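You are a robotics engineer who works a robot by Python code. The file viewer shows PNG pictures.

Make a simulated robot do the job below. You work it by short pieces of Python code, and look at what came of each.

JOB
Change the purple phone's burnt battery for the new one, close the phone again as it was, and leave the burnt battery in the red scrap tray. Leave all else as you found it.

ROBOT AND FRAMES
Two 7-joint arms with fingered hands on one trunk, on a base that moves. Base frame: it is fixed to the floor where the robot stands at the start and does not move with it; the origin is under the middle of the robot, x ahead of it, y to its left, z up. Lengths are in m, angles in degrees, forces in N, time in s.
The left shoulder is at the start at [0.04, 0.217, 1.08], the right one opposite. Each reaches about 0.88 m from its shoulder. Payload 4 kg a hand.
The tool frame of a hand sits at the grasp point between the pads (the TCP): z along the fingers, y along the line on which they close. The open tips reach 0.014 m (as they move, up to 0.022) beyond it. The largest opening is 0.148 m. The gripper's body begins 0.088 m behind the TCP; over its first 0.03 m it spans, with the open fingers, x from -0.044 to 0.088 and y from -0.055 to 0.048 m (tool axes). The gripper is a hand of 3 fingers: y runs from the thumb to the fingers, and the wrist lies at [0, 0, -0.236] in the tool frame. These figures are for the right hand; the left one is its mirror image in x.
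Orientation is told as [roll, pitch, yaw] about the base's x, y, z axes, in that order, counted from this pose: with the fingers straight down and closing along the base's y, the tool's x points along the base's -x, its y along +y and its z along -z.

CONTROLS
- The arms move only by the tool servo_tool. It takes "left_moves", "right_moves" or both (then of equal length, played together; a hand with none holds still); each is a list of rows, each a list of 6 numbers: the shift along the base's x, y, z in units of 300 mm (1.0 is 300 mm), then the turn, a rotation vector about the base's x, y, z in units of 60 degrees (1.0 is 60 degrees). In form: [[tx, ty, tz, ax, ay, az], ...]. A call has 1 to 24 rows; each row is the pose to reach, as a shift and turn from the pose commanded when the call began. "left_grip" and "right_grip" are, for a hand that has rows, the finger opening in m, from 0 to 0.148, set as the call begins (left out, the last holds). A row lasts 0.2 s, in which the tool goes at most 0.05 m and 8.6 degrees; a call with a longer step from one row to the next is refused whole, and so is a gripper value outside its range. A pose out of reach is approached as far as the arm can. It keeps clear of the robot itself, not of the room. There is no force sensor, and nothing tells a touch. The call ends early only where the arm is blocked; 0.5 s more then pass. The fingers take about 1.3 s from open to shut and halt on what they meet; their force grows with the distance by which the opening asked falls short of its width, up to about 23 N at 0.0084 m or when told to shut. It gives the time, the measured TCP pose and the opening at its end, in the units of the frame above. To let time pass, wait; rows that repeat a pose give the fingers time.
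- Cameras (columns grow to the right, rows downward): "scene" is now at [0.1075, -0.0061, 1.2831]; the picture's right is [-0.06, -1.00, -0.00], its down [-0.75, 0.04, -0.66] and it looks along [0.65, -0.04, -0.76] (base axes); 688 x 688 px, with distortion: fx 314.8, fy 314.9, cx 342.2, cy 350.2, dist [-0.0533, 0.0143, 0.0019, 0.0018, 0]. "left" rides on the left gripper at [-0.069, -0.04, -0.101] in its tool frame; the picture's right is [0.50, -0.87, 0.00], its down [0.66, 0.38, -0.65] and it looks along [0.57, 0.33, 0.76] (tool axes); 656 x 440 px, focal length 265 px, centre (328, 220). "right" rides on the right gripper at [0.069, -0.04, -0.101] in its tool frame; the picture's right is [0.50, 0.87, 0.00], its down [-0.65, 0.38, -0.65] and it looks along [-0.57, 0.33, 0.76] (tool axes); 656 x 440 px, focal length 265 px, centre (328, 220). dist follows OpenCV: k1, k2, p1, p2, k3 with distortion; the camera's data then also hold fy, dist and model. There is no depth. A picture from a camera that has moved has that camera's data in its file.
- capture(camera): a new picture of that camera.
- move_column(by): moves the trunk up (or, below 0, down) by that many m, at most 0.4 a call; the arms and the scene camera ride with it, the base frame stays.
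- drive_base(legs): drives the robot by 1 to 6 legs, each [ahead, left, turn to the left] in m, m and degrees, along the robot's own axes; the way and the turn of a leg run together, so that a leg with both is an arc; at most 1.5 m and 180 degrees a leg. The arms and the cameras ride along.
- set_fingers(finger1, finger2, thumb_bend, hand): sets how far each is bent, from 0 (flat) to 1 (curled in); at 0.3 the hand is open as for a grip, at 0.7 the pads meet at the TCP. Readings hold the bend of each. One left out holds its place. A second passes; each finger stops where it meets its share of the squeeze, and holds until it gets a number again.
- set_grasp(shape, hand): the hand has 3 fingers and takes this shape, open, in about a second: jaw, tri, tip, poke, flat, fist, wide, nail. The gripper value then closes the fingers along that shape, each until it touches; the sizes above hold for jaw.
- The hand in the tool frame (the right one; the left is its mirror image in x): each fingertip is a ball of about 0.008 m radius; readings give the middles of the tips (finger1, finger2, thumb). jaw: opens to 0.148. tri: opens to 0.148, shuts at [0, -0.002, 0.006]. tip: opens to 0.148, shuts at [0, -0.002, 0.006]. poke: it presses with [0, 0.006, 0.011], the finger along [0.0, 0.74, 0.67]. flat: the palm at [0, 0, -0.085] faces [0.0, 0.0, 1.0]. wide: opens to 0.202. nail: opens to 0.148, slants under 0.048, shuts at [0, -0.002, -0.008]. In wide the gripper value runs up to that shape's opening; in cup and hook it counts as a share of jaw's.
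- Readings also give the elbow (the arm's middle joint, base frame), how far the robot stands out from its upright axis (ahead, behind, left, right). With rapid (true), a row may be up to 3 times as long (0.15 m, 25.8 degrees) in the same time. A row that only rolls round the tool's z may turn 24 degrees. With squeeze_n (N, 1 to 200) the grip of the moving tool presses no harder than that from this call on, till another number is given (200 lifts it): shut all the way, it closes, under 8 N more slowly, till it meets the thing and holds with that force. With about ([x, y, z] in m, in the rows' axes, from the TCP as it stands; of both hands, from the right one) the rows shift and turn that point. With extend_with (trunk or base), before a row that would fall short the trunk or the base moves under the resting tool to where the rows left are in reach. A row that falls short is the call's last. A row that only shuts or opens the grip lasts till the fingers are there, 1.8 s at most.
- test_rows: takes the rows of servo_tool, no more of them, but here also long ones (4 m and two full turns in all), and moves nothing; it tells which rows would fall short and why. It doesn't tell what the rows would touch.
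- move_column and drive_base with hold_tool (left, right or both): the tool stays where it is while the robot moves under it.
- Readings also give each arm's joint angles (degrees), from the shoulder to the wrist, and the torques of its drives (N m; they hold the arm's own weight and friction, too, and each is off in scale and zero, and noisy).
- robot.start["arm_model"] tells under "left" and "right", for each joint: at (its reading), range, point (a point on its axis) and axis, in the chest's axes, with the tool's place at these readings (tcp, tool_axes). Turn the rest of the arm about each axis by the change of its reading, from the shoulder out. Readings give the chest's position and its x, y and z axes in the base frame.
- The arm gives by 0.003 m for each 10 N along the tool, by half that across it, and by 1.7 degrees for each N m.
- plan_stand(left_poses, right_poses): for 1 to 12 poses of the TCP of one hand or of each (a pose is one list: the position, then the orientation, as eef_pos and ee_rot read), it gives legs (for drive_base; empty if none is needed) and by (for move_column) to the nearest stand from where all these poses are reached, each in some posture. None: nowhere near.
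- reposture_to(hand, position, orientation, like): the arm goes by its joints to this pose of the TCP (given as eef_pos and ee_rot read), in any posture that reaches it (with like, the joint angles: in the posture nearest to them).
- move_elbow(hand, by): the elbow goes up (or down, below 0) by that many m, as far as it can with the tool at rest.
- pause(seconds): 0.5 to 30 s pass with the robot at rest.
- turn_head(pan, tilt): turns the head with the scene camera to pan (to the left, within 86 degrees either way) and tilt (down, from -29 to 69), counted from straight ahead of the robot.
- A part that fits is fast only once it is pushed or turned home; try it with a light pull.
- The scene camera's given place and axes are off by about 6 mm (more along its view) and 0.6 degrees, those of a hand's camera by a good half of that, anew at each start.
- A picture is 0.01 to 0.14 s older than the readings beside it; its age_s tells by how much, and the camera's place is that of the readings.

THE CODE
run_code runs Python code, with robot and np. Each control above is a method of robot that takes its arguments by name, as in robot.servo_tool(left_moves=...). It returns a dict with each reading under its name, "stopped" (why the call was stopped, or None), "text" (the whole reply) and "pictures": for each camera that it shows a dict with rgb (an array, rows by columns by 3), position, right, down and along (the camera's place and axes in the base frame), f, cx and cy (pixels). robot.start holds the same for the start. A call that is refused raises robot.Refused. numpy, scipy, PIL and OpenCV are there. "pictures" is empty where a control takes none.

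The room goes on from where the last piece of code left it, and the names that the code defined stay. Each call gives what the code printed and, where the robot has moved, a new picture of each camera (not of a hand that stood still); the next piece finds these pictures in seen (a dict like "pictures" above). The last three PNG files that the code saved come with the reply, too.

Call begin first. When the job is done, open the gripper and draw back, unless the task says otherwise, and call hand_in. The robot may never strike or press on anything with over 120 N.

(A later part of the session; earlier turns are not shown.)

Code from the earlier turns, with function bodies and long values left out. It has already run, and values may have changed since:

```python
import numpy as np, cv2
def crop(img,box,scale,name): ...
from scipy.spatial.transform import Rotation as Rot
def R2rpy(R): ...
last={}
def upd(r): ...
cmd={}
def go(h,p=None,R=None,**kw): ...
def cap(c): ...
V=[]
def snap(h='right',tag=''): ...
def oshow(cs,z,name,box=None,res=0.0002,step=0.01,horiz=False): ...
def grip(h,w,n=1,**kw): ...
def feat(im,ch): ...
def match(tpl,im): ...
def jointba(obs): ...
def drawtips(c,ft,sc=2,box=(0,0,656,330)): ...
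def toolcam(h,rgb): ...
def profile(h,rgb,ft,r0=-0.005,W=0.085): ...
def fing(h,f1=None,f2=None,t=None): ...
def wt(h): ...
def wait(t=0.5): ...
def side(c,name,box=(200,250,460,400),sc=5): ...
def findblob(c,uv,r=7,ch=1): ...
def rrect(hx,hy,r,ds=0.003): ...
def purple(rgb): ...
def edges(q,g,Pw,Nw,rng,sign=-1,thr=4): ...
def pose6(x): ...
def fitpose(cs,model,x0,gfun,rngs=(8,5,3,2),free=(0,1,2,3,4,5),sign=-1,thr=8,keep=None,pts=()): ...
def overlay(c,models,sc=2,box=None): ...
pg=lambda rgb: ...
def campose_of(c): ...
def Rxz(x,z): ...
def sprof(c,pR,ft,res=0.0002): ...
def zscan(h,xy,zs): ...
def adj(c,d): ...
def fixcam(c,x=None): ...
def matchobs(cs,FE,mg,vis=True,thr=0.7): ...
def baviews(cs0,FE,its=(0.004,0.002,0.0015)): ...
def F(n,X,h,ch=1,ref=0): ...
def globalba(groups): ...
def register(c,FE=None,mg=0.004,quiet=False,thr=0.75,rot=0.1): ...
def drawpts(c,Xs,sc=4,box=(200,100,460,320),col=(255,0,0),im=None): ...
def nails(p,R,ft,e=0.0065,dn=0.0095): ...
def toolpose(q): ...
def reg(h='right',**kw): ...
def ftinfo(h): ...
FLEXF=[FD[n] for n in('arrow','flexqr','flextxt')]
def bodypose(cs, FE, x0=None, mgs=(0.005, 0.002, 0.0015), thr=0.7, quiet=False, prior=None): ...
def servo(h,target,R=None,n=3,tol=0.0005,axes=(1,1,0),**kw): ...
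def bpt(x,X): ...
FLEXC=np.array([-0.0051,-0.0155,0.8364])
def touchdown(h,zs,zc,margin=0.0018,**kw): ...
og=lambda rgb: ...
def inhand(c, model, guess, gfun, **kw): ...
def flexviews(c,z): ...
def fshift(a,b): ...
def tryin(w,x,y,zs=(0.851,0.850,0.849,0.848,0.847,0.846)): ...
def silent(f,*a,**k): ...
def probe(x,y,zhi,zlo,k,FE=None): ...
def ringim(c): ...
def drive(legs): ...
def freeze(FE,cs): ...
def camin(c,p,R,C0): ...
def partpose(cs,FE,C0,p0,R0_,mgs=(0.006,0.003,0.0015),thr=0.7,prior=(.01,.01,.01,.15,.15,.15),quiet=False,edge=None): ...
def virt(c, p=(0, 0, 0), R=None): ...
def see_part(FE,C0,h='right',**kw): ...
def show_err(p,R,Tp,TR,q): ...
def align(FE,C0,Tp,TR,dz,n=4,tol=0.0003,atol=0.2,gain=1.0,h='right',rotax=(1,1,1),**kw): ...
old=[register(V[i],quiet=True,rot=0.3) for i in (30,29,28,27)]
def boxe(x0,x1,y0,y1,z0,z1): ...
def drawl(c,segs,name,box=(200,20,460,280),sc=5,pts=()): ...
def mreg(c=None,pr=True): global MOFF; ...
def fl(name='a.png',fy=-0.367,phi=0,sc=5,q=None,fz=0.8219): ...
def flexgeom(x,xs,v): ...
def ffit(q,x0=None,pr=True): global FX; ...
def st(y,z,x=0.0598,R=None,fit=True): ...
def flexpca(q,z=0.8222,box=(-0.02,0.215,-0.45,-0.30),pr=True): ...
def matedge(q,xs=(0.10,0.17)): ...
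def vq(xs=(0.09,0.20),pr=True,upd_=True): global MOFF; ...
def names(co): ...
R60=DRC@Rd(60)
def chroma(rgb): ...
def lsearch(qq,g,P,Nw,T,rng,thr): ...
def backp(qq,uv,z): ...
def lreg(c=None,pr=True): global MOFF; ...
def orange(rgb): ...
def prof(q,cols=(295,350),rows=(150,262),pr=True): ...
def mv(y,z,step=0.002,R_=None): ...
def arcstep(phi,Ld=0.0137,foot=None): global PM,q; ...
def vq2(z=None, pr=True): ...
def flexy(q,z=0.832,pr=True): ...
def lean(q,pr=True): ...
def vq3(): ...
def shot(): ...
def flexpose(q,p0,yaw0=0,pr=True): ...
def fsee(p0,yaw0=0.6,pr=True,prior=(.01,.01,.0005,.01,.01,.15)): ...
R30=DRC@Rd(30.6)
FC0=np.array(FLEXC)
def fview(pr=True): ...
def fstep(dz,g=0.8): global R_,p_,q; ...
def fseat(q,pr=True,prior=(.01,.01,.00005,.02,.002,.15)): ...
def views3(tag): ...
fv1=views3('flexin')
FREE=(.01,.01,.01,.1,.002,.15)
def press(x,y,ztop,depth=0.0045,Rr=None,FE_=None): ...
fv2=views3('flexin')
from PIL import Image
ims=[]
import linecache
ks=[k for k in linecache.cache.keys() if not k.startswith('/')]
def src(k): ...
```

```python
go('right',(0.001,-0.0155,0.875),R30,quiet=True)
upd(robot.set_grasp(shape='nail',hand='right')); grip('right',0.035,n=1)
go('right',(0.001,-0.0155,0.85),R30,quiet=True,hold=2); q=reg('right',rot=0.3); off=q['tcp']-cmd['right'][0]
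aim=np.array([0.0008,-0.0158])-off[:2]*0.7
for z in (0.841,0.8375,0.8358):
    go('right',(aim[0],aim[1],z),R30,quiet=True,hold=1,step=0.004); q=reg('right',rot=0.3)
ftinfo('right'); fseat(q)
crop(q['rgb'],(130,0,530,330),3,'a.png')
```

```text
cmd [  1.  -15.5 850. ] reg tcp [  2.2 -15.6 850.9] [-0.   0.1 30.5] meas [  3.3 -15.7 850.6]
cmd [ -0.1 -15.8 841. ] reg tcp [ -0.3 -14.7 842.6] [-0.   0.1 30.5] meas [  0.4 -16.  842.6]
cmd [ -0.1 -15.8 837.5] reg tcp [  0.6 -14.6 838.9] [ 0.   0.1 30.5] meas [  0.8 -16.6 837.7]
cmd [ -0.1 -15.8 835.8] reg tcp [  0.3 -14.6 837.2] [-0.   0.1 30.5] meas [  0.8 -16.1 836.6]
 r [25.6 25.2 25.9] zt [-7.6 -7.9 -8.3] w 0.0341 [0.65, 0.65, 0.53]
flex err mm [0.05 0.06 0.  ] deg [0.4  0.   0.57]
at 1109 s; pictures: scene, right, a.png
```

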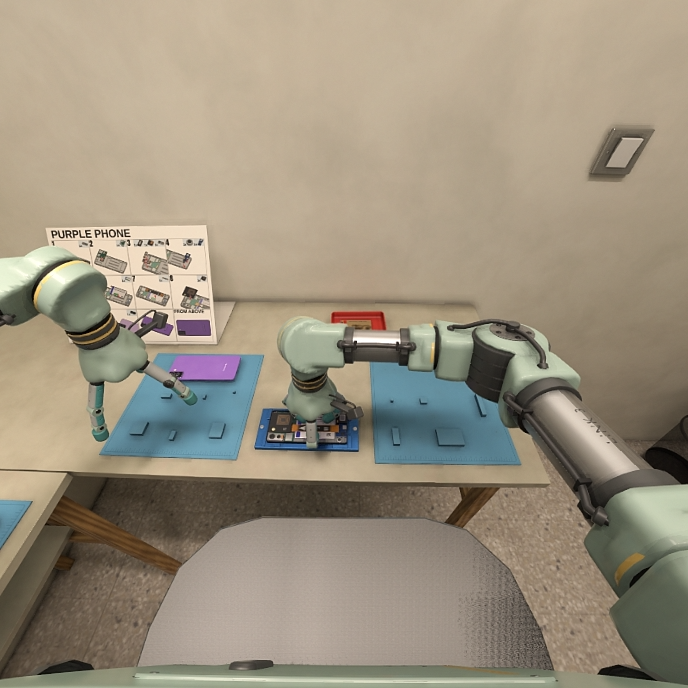

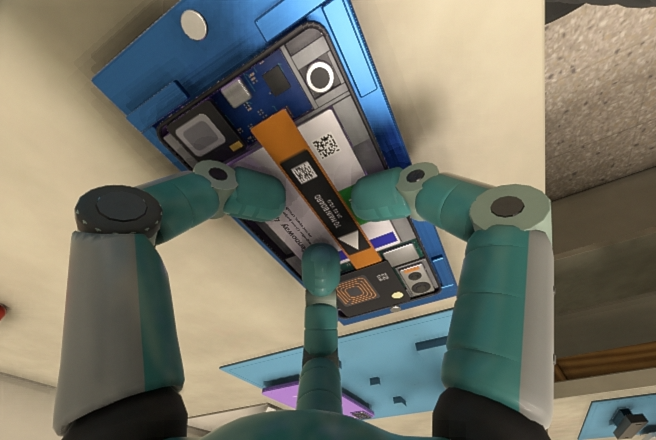

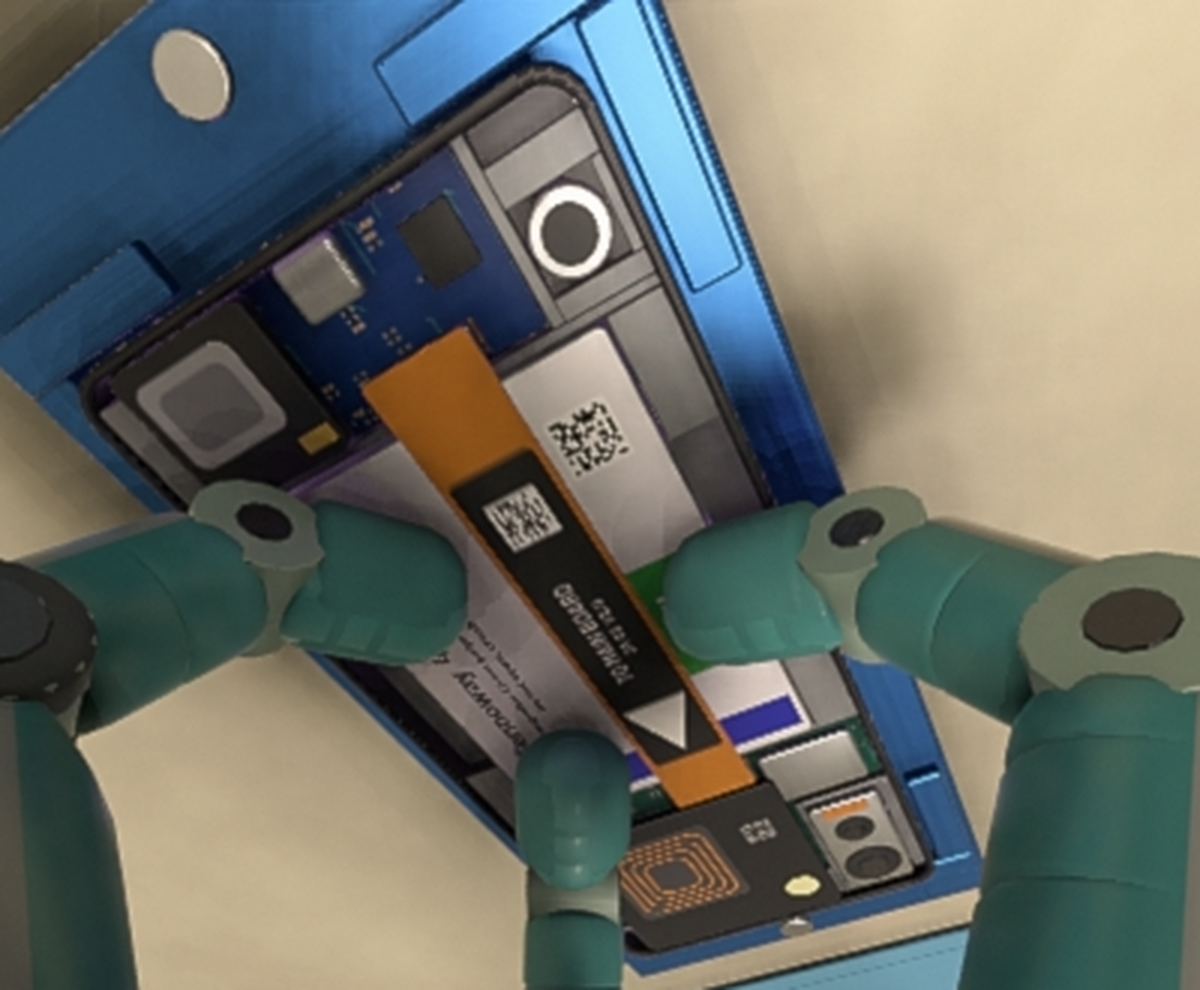

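```python
go('right',(aim[0],aim[1],0.8345),R30,quiet=True,hold=1,step=0.002); q=reg('right',rot=0.3); ftinfo('right')
grip('right',0.0,n=3,squeeze_n=3); ftinfo('right')
q0=reg('right',rot=0.3); fseat(q0,prior=FREE)
T=[q0]
for z in (0.8362,0.8378):
    go('right',(aim[0],aim[1],z),R30,quiet=True,hold=2,step=0.001); q=reg('right',rot=0.3); fseat(q,prior=FREE); ftinfo('right'); T.append(q)
Image.fromarray(np.hstack([np.array(Image.fromarray(c_['rgb']).crop((130,0,470,330)).resize((680,660),Image.LANCZOS)) for c_ in T])).save('a.png')
for c_ in T: print(findblob(c_,(193,25),16,ch=0),findblob(c_,(320,77),18))
```

```text
cmd [ -0.1 -15.8 834.5] reg tcp [  0.4 -14.5 836.4] [-0.  -0.1 30.5] meas [ -0.8 -14.7 835.5]
 r [24.9 25.2 25.9] zt [-8.6 -7.9 -8.3] w 0.0341 [0.66, 0.65, 0.53]
 r [19.1 14.5 18.3] zt [-7.1 -7.8 -7.8] w 0.0192 [0.69, 0.71, 0.58]
cmd [ -0.1 -15.8 834.5] reg tcp [  1.4 -13.1 836.9] [ 0.  -0.1 30.4] meas [  2.5 -14.2 837. ]
flex err mm [-0.19 -0.28  0.56] deg [0.2  0.   0.65]
cmd [ -0.1 -15.8 836.2] reg tcp [  1.1 -14.  837. ] [-0.   0.1 30.5] meas [  1.4 -16.8 835.9]
flex err mm [0. 0. 0.] deg [0. 0. 0.]
 r [14.8  4.8 16.2] zt [ -9.9 -10.8  -8.6] w 0.0127 [0.72, 0.76, 0.59]
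cmd [ -0.1 -15.8 837.8] reg tcp [  1.4 -15.1 838.2] [-0.   0.1 30.5] meas [ -0.2 -17.3 837.6]
flex err mm [0. 0. 0.] deg [0. 0. 0.]
 r [10.   6.8  6.8] zt [-7.3 -7.5 -6.6] w 0.0 [0.74, 0.75, 0.64]
[192.6447  20.4054] [321.3148  73.0337]
[193.5617  25.0402] [321.6118  73.2274]
[198.1391  27.5092] [322.8667  74.2084]
at 1114 s; pictures: scene, right
```

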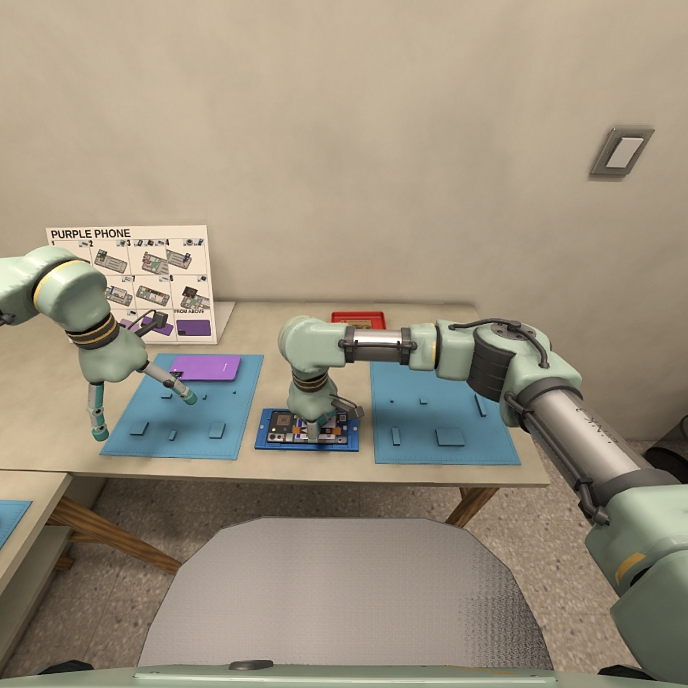

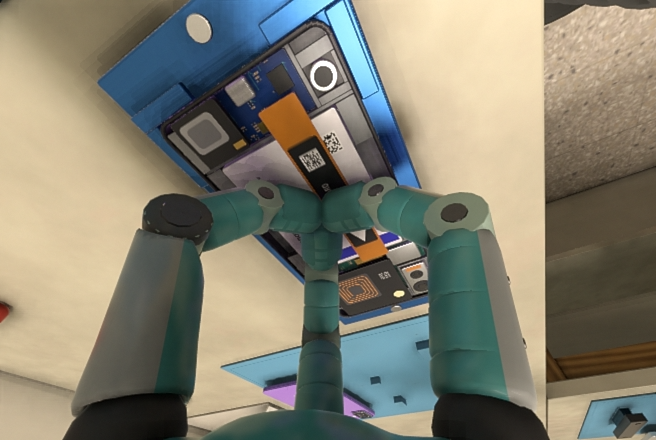

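```python
Image.fromarray(np.hstack([np.array(Image.fromarray(c_['rgb']).crop((210,60,430,310)).resize((660,750),Image.LANCZOS)) for c_ in T])).save('t1.png')
```

```text
at 1114 s; pictures: t1.png
```

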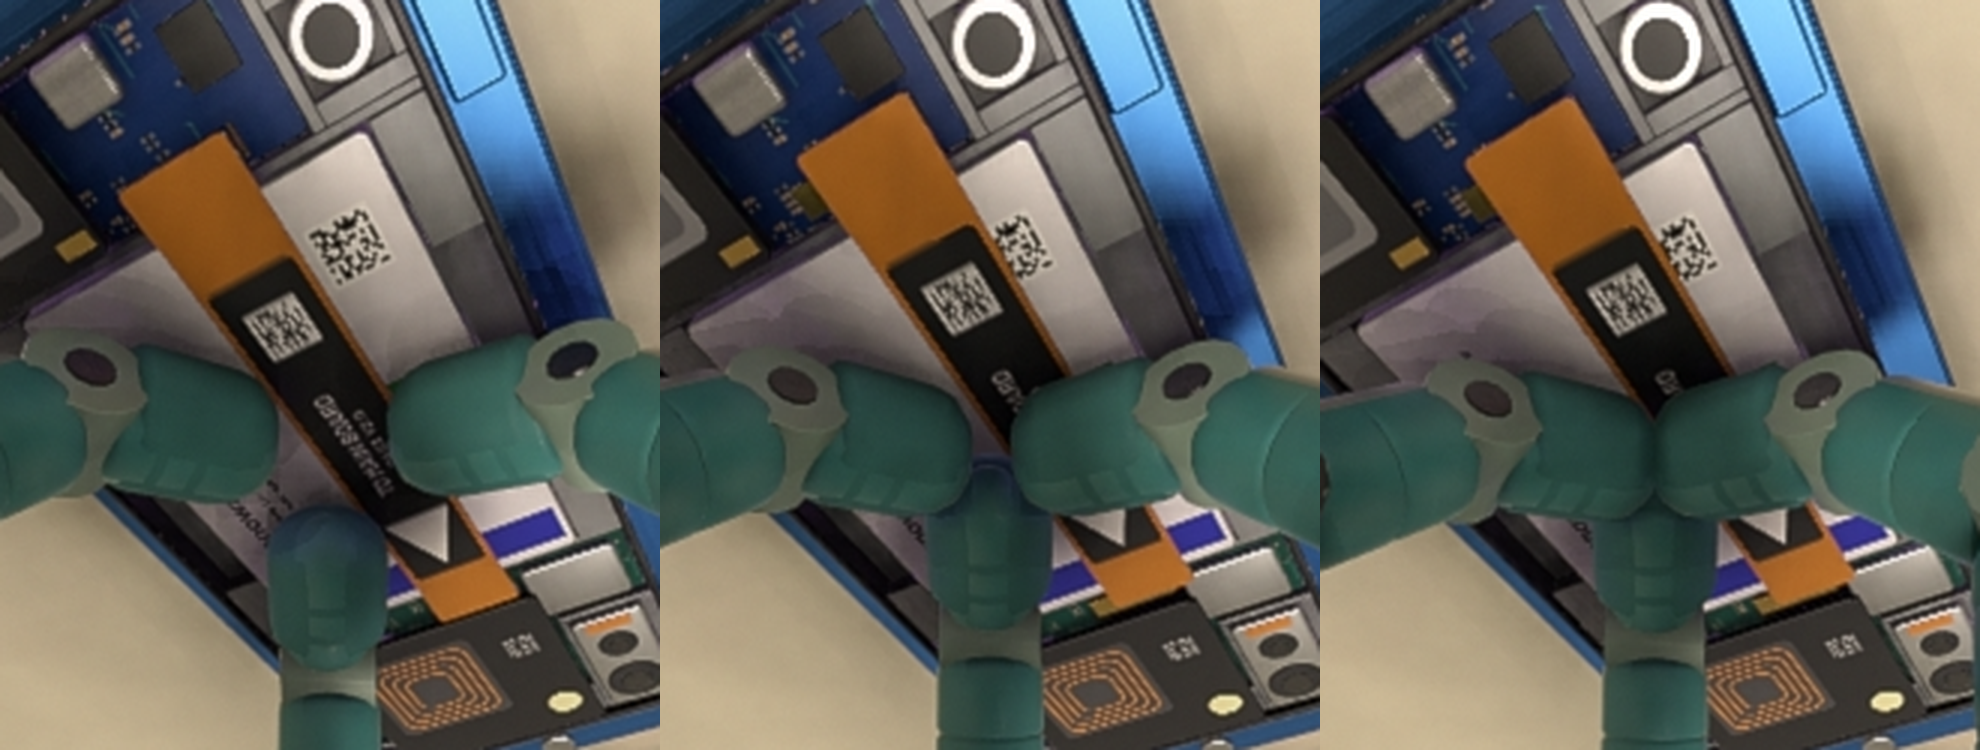

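```python
T2=[]
for z in (0.841,0.846):
    go('right',(aim[0],aim[1],z),R30,quiet=True,hold=1,step=0.002); q=reg('right',rot=0.3); T2.append(q)
Image.fromarray(np.hstack([np.array(Image.fromarray(c_['rgb']).crop((210,60,430,310)).resize((660,750),Image.LANCZOS)) for c_ in T2])).save('t2.png')
fseat(old[1:],prior=FREE); fseat(fv1,prior=FREE); fseat(fv2,prior=FREE)
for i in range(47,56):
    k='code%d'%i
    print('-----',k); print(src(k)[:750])
```

```text
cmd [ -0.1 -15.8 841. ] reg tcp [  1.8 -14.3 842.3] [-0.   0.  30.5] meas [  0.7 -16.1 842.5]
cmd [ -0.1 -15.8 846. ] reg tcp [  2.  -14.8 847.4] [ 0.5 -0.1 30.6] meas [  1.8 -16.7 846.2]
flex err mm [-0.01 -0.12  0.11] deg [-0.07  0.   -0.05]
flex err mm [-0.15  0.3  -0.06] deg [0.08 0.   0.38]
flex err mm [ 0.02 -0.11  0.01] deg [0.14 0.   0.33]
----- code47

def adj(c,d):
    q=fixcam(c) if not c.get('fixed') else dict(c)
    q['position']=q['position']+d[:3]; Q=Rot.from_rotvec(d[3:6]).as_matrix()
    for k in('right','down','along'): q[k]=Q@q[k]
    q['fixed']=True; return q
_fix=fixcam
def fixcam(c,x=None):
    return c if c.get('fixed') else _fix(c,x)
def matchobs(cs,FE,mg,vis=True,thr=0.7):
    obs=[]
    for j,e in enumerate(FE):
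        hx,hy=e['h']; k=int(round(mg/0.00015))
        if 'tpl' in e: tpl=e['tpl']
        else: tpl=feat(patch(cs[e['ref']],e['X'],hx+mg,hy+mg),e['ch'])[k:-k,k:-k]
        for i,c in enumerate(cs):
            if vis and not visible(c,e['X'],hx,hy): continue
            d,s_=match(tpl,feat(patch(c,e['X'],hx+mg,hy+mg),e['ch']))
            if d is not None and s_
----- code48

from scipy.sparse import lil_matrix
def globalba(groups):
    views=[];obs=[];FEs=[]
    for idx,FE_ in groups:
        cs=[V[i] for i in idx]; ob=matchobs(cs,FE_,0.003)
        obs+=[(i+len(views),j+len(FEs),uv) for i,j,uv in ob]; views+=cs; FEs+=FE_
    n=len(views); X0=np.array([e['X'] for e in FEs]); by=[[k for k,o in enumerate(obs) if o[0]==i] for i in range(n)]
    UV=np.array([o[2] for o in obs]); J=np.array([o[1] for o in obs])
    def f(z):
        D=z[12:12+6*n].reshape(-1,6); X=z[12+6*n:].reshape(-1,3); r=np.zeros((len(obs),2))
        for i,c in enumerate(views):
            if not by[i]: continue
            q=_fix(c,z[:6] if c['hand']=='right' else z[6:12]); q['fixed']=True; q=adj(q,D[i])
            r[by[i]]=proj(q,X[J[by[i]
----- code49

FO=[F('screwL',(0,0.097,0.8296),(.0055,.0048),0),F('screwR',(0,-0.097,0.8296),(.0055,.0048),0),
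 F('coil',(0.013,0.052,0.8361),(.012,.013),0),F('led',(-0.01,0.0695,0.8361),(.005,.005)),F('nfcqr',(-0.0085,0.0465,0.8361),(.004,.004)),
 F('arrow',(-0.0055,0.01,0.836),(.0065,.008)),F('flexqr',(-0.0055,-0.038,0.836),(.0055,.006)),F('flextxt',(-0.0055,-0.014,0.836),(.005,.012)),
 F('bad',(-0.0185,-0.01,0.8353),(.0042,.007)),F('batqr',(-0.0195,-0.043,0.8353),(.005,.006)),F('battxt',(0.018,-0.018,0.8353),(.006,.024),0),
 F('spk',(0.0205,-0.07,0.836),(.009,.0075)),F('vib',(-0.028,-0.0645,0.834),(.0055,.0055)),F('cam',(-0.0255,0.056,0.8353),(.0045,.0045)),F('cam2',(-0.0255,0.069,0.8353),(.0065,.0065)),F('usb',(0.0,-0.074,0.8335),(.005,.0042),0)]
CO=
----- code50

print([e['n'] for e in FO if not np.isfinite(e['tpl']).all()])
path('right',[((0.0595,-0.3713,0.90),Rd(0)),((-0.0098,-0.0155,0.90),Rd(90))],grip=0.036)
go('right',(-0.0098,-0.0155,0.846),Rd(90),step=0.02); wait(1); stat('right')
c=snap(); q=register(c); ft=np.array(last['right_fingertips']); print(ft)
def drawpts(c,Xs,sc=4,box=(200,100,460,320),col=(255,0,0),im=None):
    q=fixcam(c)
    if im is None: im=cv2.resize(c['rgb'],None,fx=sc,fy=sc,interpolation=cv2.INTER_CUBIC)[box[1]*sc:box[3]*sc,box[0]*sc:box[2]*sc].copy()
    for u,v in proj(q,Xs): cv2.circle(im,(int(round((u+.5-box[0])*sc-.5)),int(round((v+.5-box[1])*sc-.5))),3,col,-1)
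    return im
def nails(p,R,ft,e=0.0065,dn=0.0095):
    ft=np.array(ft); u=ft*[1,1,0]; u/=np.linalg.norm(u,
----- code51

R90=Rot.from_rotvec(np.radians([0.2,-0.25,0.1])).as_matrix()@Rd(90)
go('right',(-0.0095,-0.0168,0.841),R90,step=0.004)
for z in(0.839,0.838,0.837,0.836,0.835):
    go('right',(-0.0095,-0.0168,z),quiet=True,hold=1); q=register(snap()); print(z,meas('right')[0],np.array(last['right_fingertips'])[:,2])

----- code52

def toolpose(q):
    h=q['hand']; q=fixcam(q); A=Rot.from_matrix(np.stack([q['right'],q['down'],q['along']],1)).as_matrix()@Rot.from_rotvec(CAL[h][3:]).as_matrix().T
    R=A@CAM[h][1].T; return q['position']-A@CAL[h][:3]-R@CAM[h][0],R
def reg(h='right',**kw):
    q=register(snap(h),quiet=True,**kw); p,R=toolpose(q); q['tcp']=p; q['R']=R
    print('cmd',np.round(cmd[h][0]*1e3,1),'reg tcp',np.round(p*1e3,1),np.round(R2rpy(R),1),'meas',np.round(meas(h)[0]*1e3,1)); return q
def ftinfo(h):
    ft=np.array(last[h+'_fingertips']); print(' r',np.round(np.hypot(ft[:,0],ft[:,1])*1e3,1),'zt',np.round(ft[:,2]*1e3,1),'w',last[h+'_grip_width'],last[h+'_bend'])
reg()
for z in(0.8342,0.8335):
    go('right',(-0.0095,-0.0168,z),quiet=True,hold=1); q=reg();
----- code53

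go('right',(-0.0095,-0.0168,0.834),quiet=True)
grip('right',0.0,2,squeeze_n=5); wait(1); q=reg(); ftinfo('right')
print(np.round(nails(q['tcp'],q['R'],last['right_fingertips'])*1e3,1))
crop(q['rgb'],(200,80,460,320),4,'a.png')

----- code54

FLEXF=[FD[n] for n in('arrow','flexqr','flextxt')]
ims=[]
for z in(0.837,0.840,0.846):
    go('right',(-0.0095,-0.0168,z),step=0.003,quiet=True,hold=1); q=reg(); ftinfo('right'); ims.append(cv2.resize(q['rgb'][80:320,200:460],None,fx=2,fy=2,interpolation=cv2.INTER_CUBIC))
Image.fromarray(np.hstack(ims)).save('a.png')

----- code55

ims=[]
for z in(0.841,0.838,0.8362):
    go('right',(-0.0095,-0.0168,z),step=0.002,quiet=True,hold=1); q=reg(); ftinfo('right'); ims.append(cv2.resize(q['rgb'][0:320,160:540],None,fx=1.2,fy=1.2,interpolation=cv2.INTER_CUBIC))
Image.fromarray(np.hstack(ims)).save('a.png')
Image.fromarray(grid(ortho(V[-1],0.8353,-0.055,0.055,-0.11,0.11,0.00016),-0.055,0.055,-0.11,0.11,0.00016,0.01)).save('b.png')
at 1115 s; pictures: scene, right, t2.png
```

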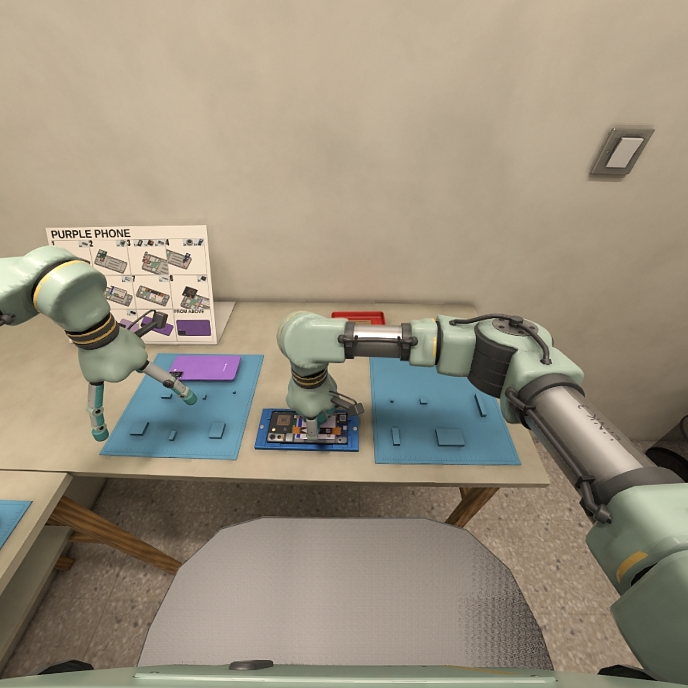

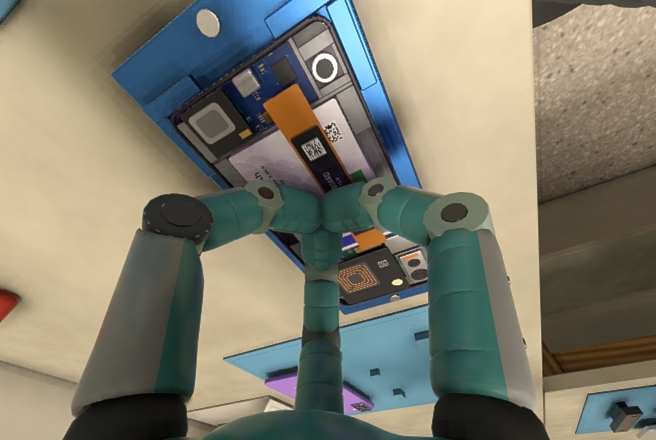

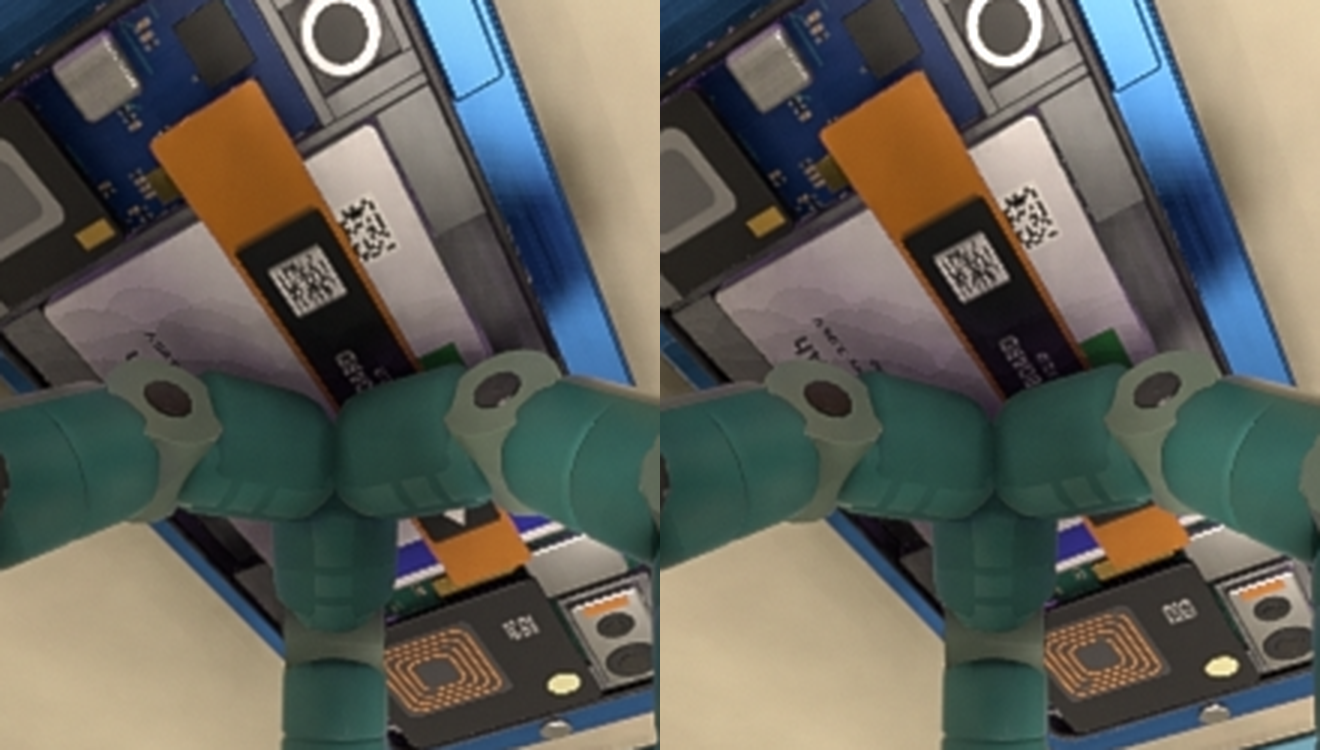

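```python
go('right',cmd['right'][0]+[0,0,0.035],quiet=True,step=0.008)
upd(robot.set_grasp(shape='jaw',hand='right')); grip('right',0.148,n=1,squeeze_n=200)
fv3=views3('flexoff')
pf,Rf=partpose(fv3,FLEXF,FLEXC,FC0+[-0.003,-0.004,0],np.eye(3),mgs=(0.005,0.002,0.0015),prior=FREE)
print(np.round((pf-FC0)*1e3,2))
print([(i,v['tag']) for i,v in enumerate(V) if v['tag'] and i>74 and i<260][:120])
oshow([old[3],fv3[2]],0.8364,'t3.png',box=(-0.03,0.02,-0.075,0.045),res=0.0001)
```

```text
part mm [ -9.55 -18.93 836.41] deg [-0.07  0.    0.18] ['arrow', 'arrow', 'arrow', 'flexqr', 'flexqr', 'flexqr', 'flextxt', 'flextxt', 'flextxt'] med 0.95
[-4.45 -3.43  0.01]
[(224, 'newbat'), (225, 'newbat'), (226, 'newbat'), (227, 'newbat')]
at 1125 s; pictures: scene, right, t3.png
```

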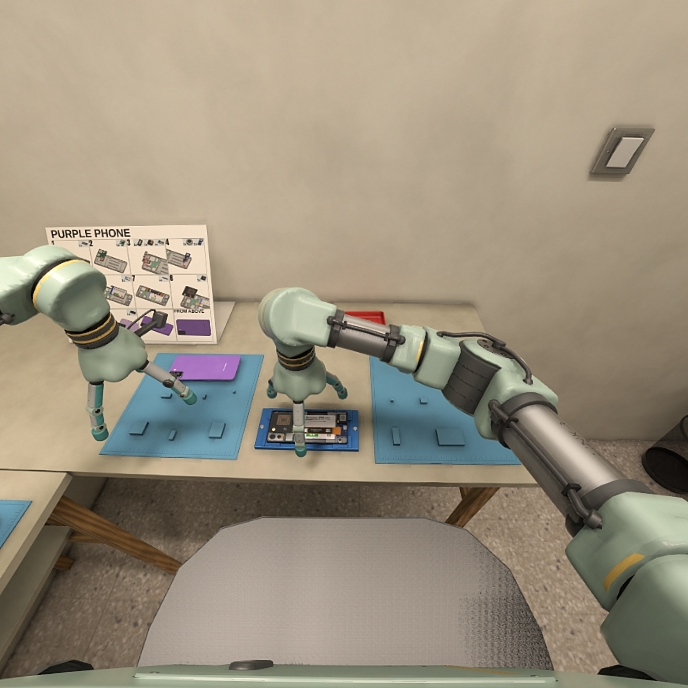

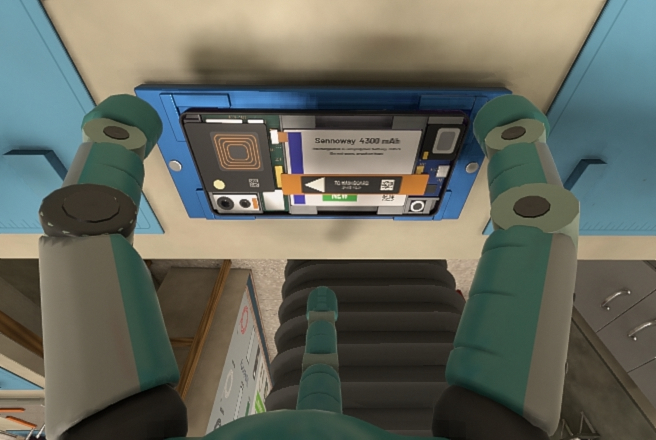

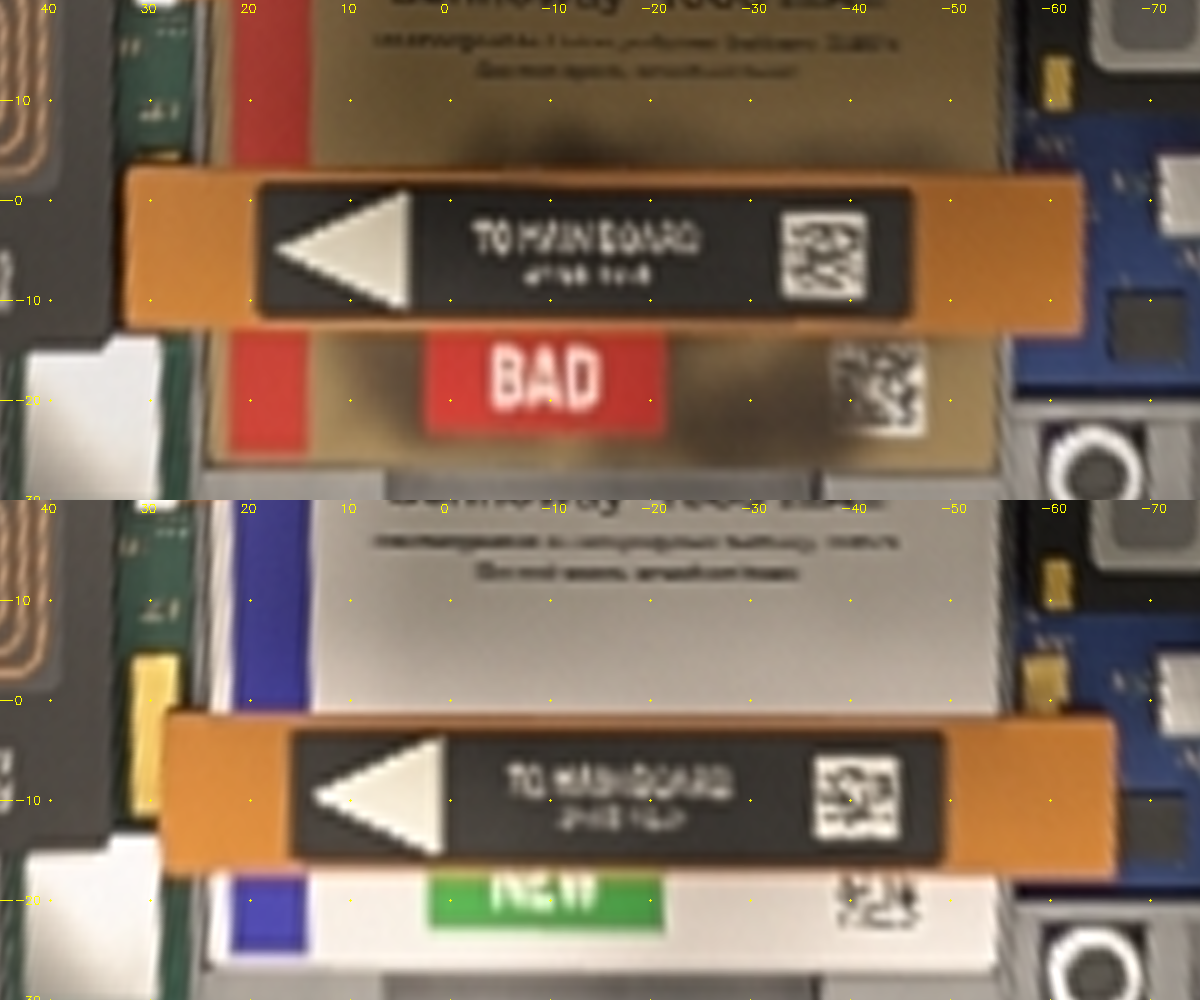

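```python
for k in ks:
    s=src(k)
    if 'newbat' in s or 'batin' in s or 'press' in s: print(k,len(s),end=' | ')
print([(i,v['tag']) for i,v in enumerate(V) if v['tag'] and i>=224 and i<330])
```

```text
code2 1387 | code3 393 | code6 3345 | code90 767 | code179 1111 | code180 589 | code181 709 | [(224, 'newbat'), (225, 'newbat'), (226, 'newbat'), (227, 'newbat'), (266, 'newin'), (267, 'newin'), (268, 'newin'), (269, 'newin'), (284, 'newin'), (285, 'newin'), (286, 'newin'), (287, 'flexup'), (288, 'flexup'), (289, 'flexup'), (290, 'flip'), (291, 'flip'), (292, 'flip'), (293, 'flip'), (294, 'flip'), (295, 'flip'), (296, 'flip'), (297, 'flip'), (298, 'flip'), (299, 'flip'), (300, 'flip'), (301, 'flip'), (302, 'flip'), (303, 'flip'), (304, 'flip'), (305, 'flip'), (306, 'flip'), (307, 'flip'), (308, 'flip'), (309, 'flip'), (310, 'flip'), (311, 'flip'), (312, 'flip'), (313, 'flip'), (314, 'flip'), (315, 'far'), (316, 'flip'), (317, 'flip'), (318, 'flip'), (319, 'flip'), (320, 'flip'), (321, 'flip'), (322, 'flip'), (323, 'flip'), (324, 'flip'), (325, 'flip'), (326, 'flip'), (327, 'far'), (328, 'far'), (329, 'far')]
at 1125 s; pictures: none, as the robot has not moved
```

```python
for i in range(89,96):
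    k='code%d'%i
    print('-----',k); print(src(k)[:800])
for i in range(491,497):
    qq=register(V[i],quiet=True,rot=0.3); print(i,np.round(toolpose(qq)[0]*1e3,1),end=' '); fseat(qq,prior=(.01,.01,.00005,.002,.002,.15))
```

```text
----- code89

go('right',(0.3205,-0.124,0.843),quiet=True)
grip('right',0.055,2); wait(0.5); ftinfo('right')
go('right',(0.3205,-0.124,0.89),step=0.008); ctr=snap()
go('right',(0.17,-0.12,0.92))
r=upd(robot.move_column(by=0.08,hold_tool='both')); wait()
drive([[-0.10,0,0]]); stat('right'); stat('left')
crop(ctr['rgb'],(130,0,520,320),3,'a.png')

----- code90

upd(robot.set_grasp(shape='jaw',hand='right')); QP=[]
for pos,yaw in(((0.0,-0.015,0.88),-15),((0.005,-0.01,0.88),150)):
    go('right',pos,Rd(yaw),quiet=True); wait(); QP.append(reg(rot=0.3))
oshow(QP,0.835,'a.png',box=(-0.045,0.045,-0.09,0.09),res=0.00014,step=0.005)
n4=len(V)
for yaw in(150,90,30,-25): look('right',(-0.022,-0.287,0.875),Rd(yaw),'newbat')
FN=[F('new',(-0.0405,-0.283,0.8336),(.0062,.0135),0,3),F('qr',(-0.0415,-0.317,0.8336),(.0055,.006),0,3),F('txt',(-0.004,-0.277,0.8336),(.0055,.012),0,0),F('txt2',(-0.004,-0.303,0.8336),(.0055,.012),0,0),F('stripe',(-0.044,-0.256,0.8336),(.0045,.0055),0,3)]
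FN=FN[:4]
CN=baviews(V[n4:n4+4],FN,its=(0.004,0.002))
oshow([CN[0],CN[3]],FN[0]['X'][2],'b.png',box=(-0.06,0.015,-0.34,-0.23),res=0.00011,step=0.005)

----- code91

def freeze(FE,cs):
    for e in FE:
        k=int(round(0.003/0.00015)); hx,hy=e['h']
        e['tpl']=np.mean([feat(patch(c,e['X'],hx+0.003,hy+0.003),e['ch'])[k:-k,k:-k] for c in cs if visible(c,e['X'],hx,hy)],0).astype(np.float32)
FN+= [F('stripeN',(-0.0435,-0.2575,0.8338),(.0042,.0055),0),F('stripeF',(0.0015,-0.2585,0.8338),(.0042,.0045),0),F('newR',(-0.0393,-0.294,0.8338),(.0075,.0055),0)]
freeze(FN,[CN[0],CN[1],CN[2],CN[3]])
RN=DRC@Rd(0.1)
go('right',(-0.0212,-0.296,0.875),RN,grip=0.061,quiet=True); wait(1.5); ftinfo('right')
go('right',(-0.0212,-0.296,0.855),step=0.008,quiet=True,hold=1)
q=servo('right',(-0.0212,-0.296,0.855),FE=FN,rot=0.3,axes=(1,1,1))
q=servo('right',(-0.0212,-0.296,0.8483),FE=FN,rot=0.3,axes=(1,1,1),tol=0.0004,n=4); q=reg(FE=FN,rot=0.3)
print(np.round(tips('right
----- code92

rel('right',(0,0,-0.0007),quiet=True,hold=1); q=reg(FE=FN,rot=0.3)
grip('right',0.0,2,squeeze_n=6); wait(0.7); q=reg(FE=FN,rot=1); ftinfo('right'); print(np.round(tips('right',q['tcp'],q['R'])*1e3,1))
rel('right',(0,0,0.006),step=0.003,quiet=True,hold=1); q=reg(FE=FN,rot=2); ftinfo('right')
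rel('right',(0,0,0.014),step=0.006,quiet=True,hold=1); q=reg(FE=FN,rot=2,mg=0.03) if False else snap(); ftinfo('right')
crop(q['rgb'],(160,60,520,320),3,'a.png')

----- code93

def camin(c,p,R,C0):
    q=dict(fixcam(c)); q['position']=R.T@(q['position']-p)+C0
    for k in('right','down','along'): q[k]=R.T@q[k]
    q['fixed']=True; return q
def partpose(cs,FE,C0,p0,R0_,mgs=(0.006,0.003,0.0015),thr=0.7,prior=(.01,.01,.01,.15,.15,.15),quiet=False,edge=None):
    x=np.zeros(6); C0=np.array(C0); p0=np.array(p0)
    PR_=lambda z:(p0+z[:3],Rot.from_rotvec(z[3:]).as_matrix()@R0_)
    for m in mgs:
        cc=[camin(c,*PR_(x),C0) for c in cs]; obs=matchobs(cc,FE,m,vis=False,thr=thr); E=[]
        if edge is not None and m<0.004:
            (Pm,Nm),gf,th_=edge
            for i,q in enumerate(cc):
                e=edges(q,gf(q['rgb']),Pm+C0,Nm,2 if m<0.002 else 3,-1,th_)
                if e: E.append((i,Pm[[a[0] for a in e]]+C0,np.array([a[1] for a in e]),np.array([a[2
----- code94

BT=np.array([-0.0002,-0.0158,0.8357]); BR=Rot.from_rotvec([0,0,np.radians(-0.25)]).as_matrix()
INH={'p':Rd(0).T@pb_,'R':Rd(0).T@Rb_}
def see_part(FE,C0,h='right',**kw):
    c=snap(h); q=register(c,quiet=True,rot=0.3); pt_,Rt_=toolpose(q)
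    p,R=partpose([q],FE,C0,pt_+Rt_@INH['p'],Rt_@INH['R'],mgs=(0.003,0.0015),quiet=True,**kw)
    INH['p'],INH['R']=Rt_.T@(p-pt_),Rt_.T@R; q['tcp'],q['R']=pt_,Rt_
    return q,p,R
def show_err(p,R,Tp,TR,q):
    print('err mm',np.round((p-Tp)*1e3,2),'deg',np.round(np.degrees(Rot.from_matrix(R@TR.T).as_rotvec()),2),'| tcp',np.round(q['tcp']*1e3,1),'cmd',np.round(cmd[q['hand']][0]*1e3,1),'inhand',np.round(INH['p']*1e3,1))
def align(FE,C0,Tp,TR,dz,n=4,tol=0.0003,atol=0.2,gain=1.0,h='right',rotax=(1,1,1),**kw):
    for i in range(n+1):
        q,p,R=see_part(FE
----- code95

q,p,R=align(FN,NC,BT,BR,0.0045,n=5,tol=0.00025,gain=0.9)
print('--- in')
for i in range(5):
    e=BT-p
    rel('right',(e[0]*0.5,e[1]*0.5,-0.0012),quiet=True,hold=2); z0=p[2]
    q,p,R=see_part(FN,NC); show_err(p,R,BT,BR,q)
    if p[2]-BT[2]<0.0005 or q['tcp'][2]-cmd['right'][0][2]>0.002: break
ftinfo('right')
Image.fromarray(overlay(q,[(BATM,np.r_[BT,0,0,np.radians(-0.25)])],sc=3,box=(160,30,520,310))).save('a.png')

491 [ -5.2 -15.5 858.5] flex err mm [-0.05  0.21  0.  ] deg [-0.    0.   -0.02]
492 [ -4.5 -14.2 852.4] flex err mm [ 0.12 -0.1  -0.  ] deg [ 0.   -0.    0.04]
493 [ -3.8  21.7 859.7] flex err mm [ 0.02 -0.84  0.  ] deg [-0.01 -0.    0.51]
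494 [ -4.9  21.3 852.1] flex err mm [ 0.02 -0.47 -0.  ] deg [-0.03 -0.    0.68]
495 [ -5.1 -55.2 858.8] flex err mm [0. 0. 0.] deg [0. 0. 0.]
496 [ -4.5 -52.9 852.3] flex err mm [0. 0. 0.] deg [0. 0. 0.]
at 1125 s; pictures: none, as the robot has not moved
```

```python
idx=[46,47,48,49,76,77,78,79,80,81,82,83]
ims=[]
for i in idx:
    im=cv2.resize(V[i]['rgb'][60:310,210:440],None,fx=2,fy=2,interpolation=cv2.INTER_CUBIC)
    cv2.putText(im,'%d z%.1f'%(i,V[i]['tp'][2]*1e3),(10,30),0,1,(255,255,0),2); ims.append(im)
Image.fromarray(np.vstack([np.hstack(ims[:4]),np.hstack(ims[4:8]),np.hstack(ims[8:])])).save('m2.png')
for i in idx:
    qq=register(V[i],quiet=True,rot=1.5); print(i,np.round(toolpose(qq)[0]*1e3,1),end=' '); fseat(qq,prior=(.01,.01,.0005,.01,.002,.15))
```

```text
46 [ -8.9 -15.9 837.1] flex err mm [-0.1   0.13  0.25] deg [ 0.22  0.   -0.21]
47 [ -9.  -18.2 835.9] flex err mm [-0.01 -0.06  0.15] deg [ 0.3 -0.   0.1]
48 [ -9.3 -18.2 836.5] flex err mm [-0.05 -0.05  0.12] deg [ 0.21 -0.    0.17]
49 [ -8.8 -17.9 837. ] flex err mm [ 0.03 -0.01  0.17] deg [0.31 0.   0.14]
76 [ -8.7 -16.5 838.9] flex err mm [-0.12  0.24  0.25] deg [ 0.18  0.   -0.28]
77 [ -8.6 -15.8 837.5] flex err mm [-0.08  0.13  0.24] deg [ 0.09  0.   -0.13]
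78 [ -8.7 -15.9 837.4] flex err mm [-0.09  0.18  0.26] deg [ 0.16  0.   -0.21]
79 [ -8.7 -16.  837.2] flex err mm [-0.08  0.19  0.25] deg [ 0.19  0.   -0.21]
80 [ -9.4 -17.9 836.1] flex err mm [-0.02  0.01  0.15] deg [ 0.25 -0.    0.16]
81 [ -8.6 -17.9 835.9] flex err mm [0.09 0.01 0.23] deg [0.42 0.   0.01]
82 [ -8.8 -18.  836.2] flex err mm [0.03 0.01 0.13] deg [0.23 0.   0.07]
83 [ -9.1 -16.3 838. ] flex err mm [0. 0. 0.] deg [0. 0. 0.]
at 1125 s; pictures: m2.png
```

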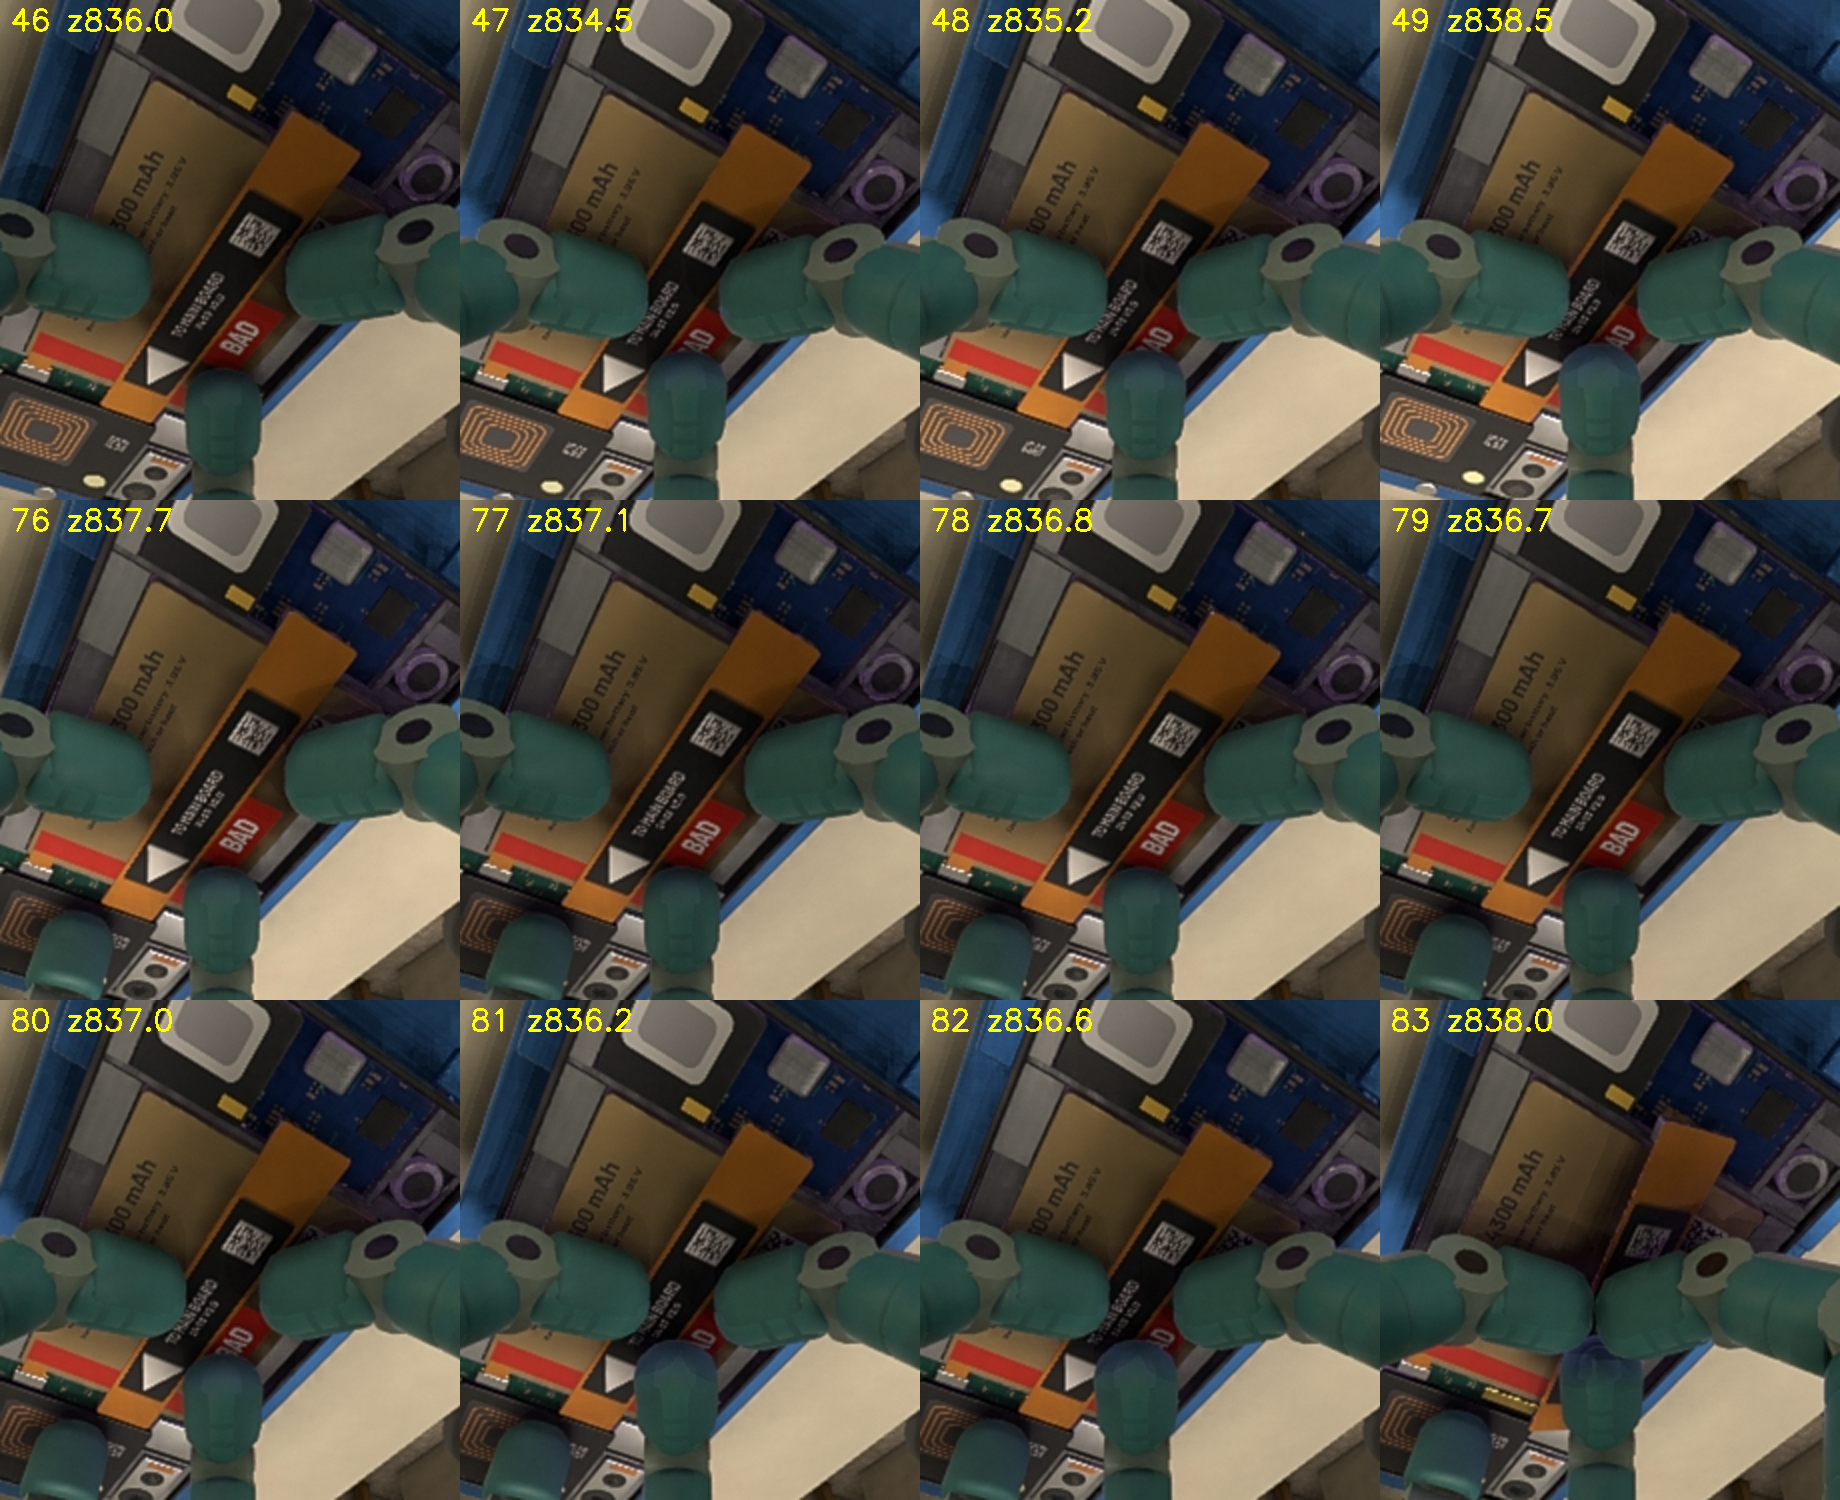

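```python
PL=(.01,.01,.00005,.002,.002,.15)
def fl(p0=None,pr=True):
    global pf,Rf_
    q=register(snap('right'),quiet=True,rot=0.3); q['tcp'],q['R']=toolpose(q)
    c_=pf if p0 is None else p0
    cc=[camin(q,c_,Rf_,FLEXC)]; n=len(matchobs(cc,FLEXF,0.004,vis=False,thr=0.7))
    pf,Rf_=partpose([q],FLEXF,FLEXC,np.r_[c_[:2],FC0[2]],Rf_,mgs=(0.004,0.002,0.0015),prior=PL,quiet=True)
    if pr: print('cmd',np.round(cmd['right'][0]*1e3,1),'tcp',np.round(q['tcp']*1e3,1),'flex err',np.round((pf-FC0)[:2]*1e3,2),'yaw %.2f'%np.degrees(Rot.from_matrix(Rf_).as_rotvec()[2]),'n',n)
    return q
Rf_=Rf.copy()
go('right',(pf[0],pf[1],0.875),R60,quiet=True); grip('right',0.002,n=2)
go('right',(pf[0],pf[1]-0.001,0.857),R60,quiet=True,step=0.008,hold=1); q=fl()
aim=cmd['right'][0][:2]+0.7*(pf[:2]-q['tcp'][:2])
for z in (0.853,0.8515,0.8505):
    go('right',(aim[0],aim[1],z),R60,quiet=True,step=0.002,hold=1); q=fl()
ftinfo('right')
go('right',(aim[0]+0.002,aim[1]+0.0015,0.8505),R60,quiet=True,step=0.001,hold=1); q=fl()
crop(q['rgb'],(200,60,460,300),4,'d1.png')
```

```text
cmd [ -9.6 -19.9 857. ] tcp [ -7.6 -18.8 858.5] flex err [-4.42 -3.45] yaw 0.19 n 1
cmd [-10.9 -20.  853. ] tcp [ -9.5 -18.1 854.4] flex err [-4.42 -3.47] yaw 0.19 n 1
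cmd [-10.9 -20.  851.5] tcp [-10.4 -18.2 852.8] flex err [-4.52 -3.48] yaw 0.16 n 1
cmd [-10.9 -20.  850.5] tcp [-10.4 -18.1 852.7] flex err [-4.43 -3.48] yaw 0.18 n 1
 r [5.5 5.3 5.7] zt [5.5 5.5 5. ] w 0.0002 [0.71, 0.71, 0.71]
cmd [ -8.9 -18.5 850.5] tcp [ -8.6 -17.2 852.7] flex err [-3.86 -3.12] yaw 0.35 n 1
at 1137 s; pictures: scene, right, d1.png
```

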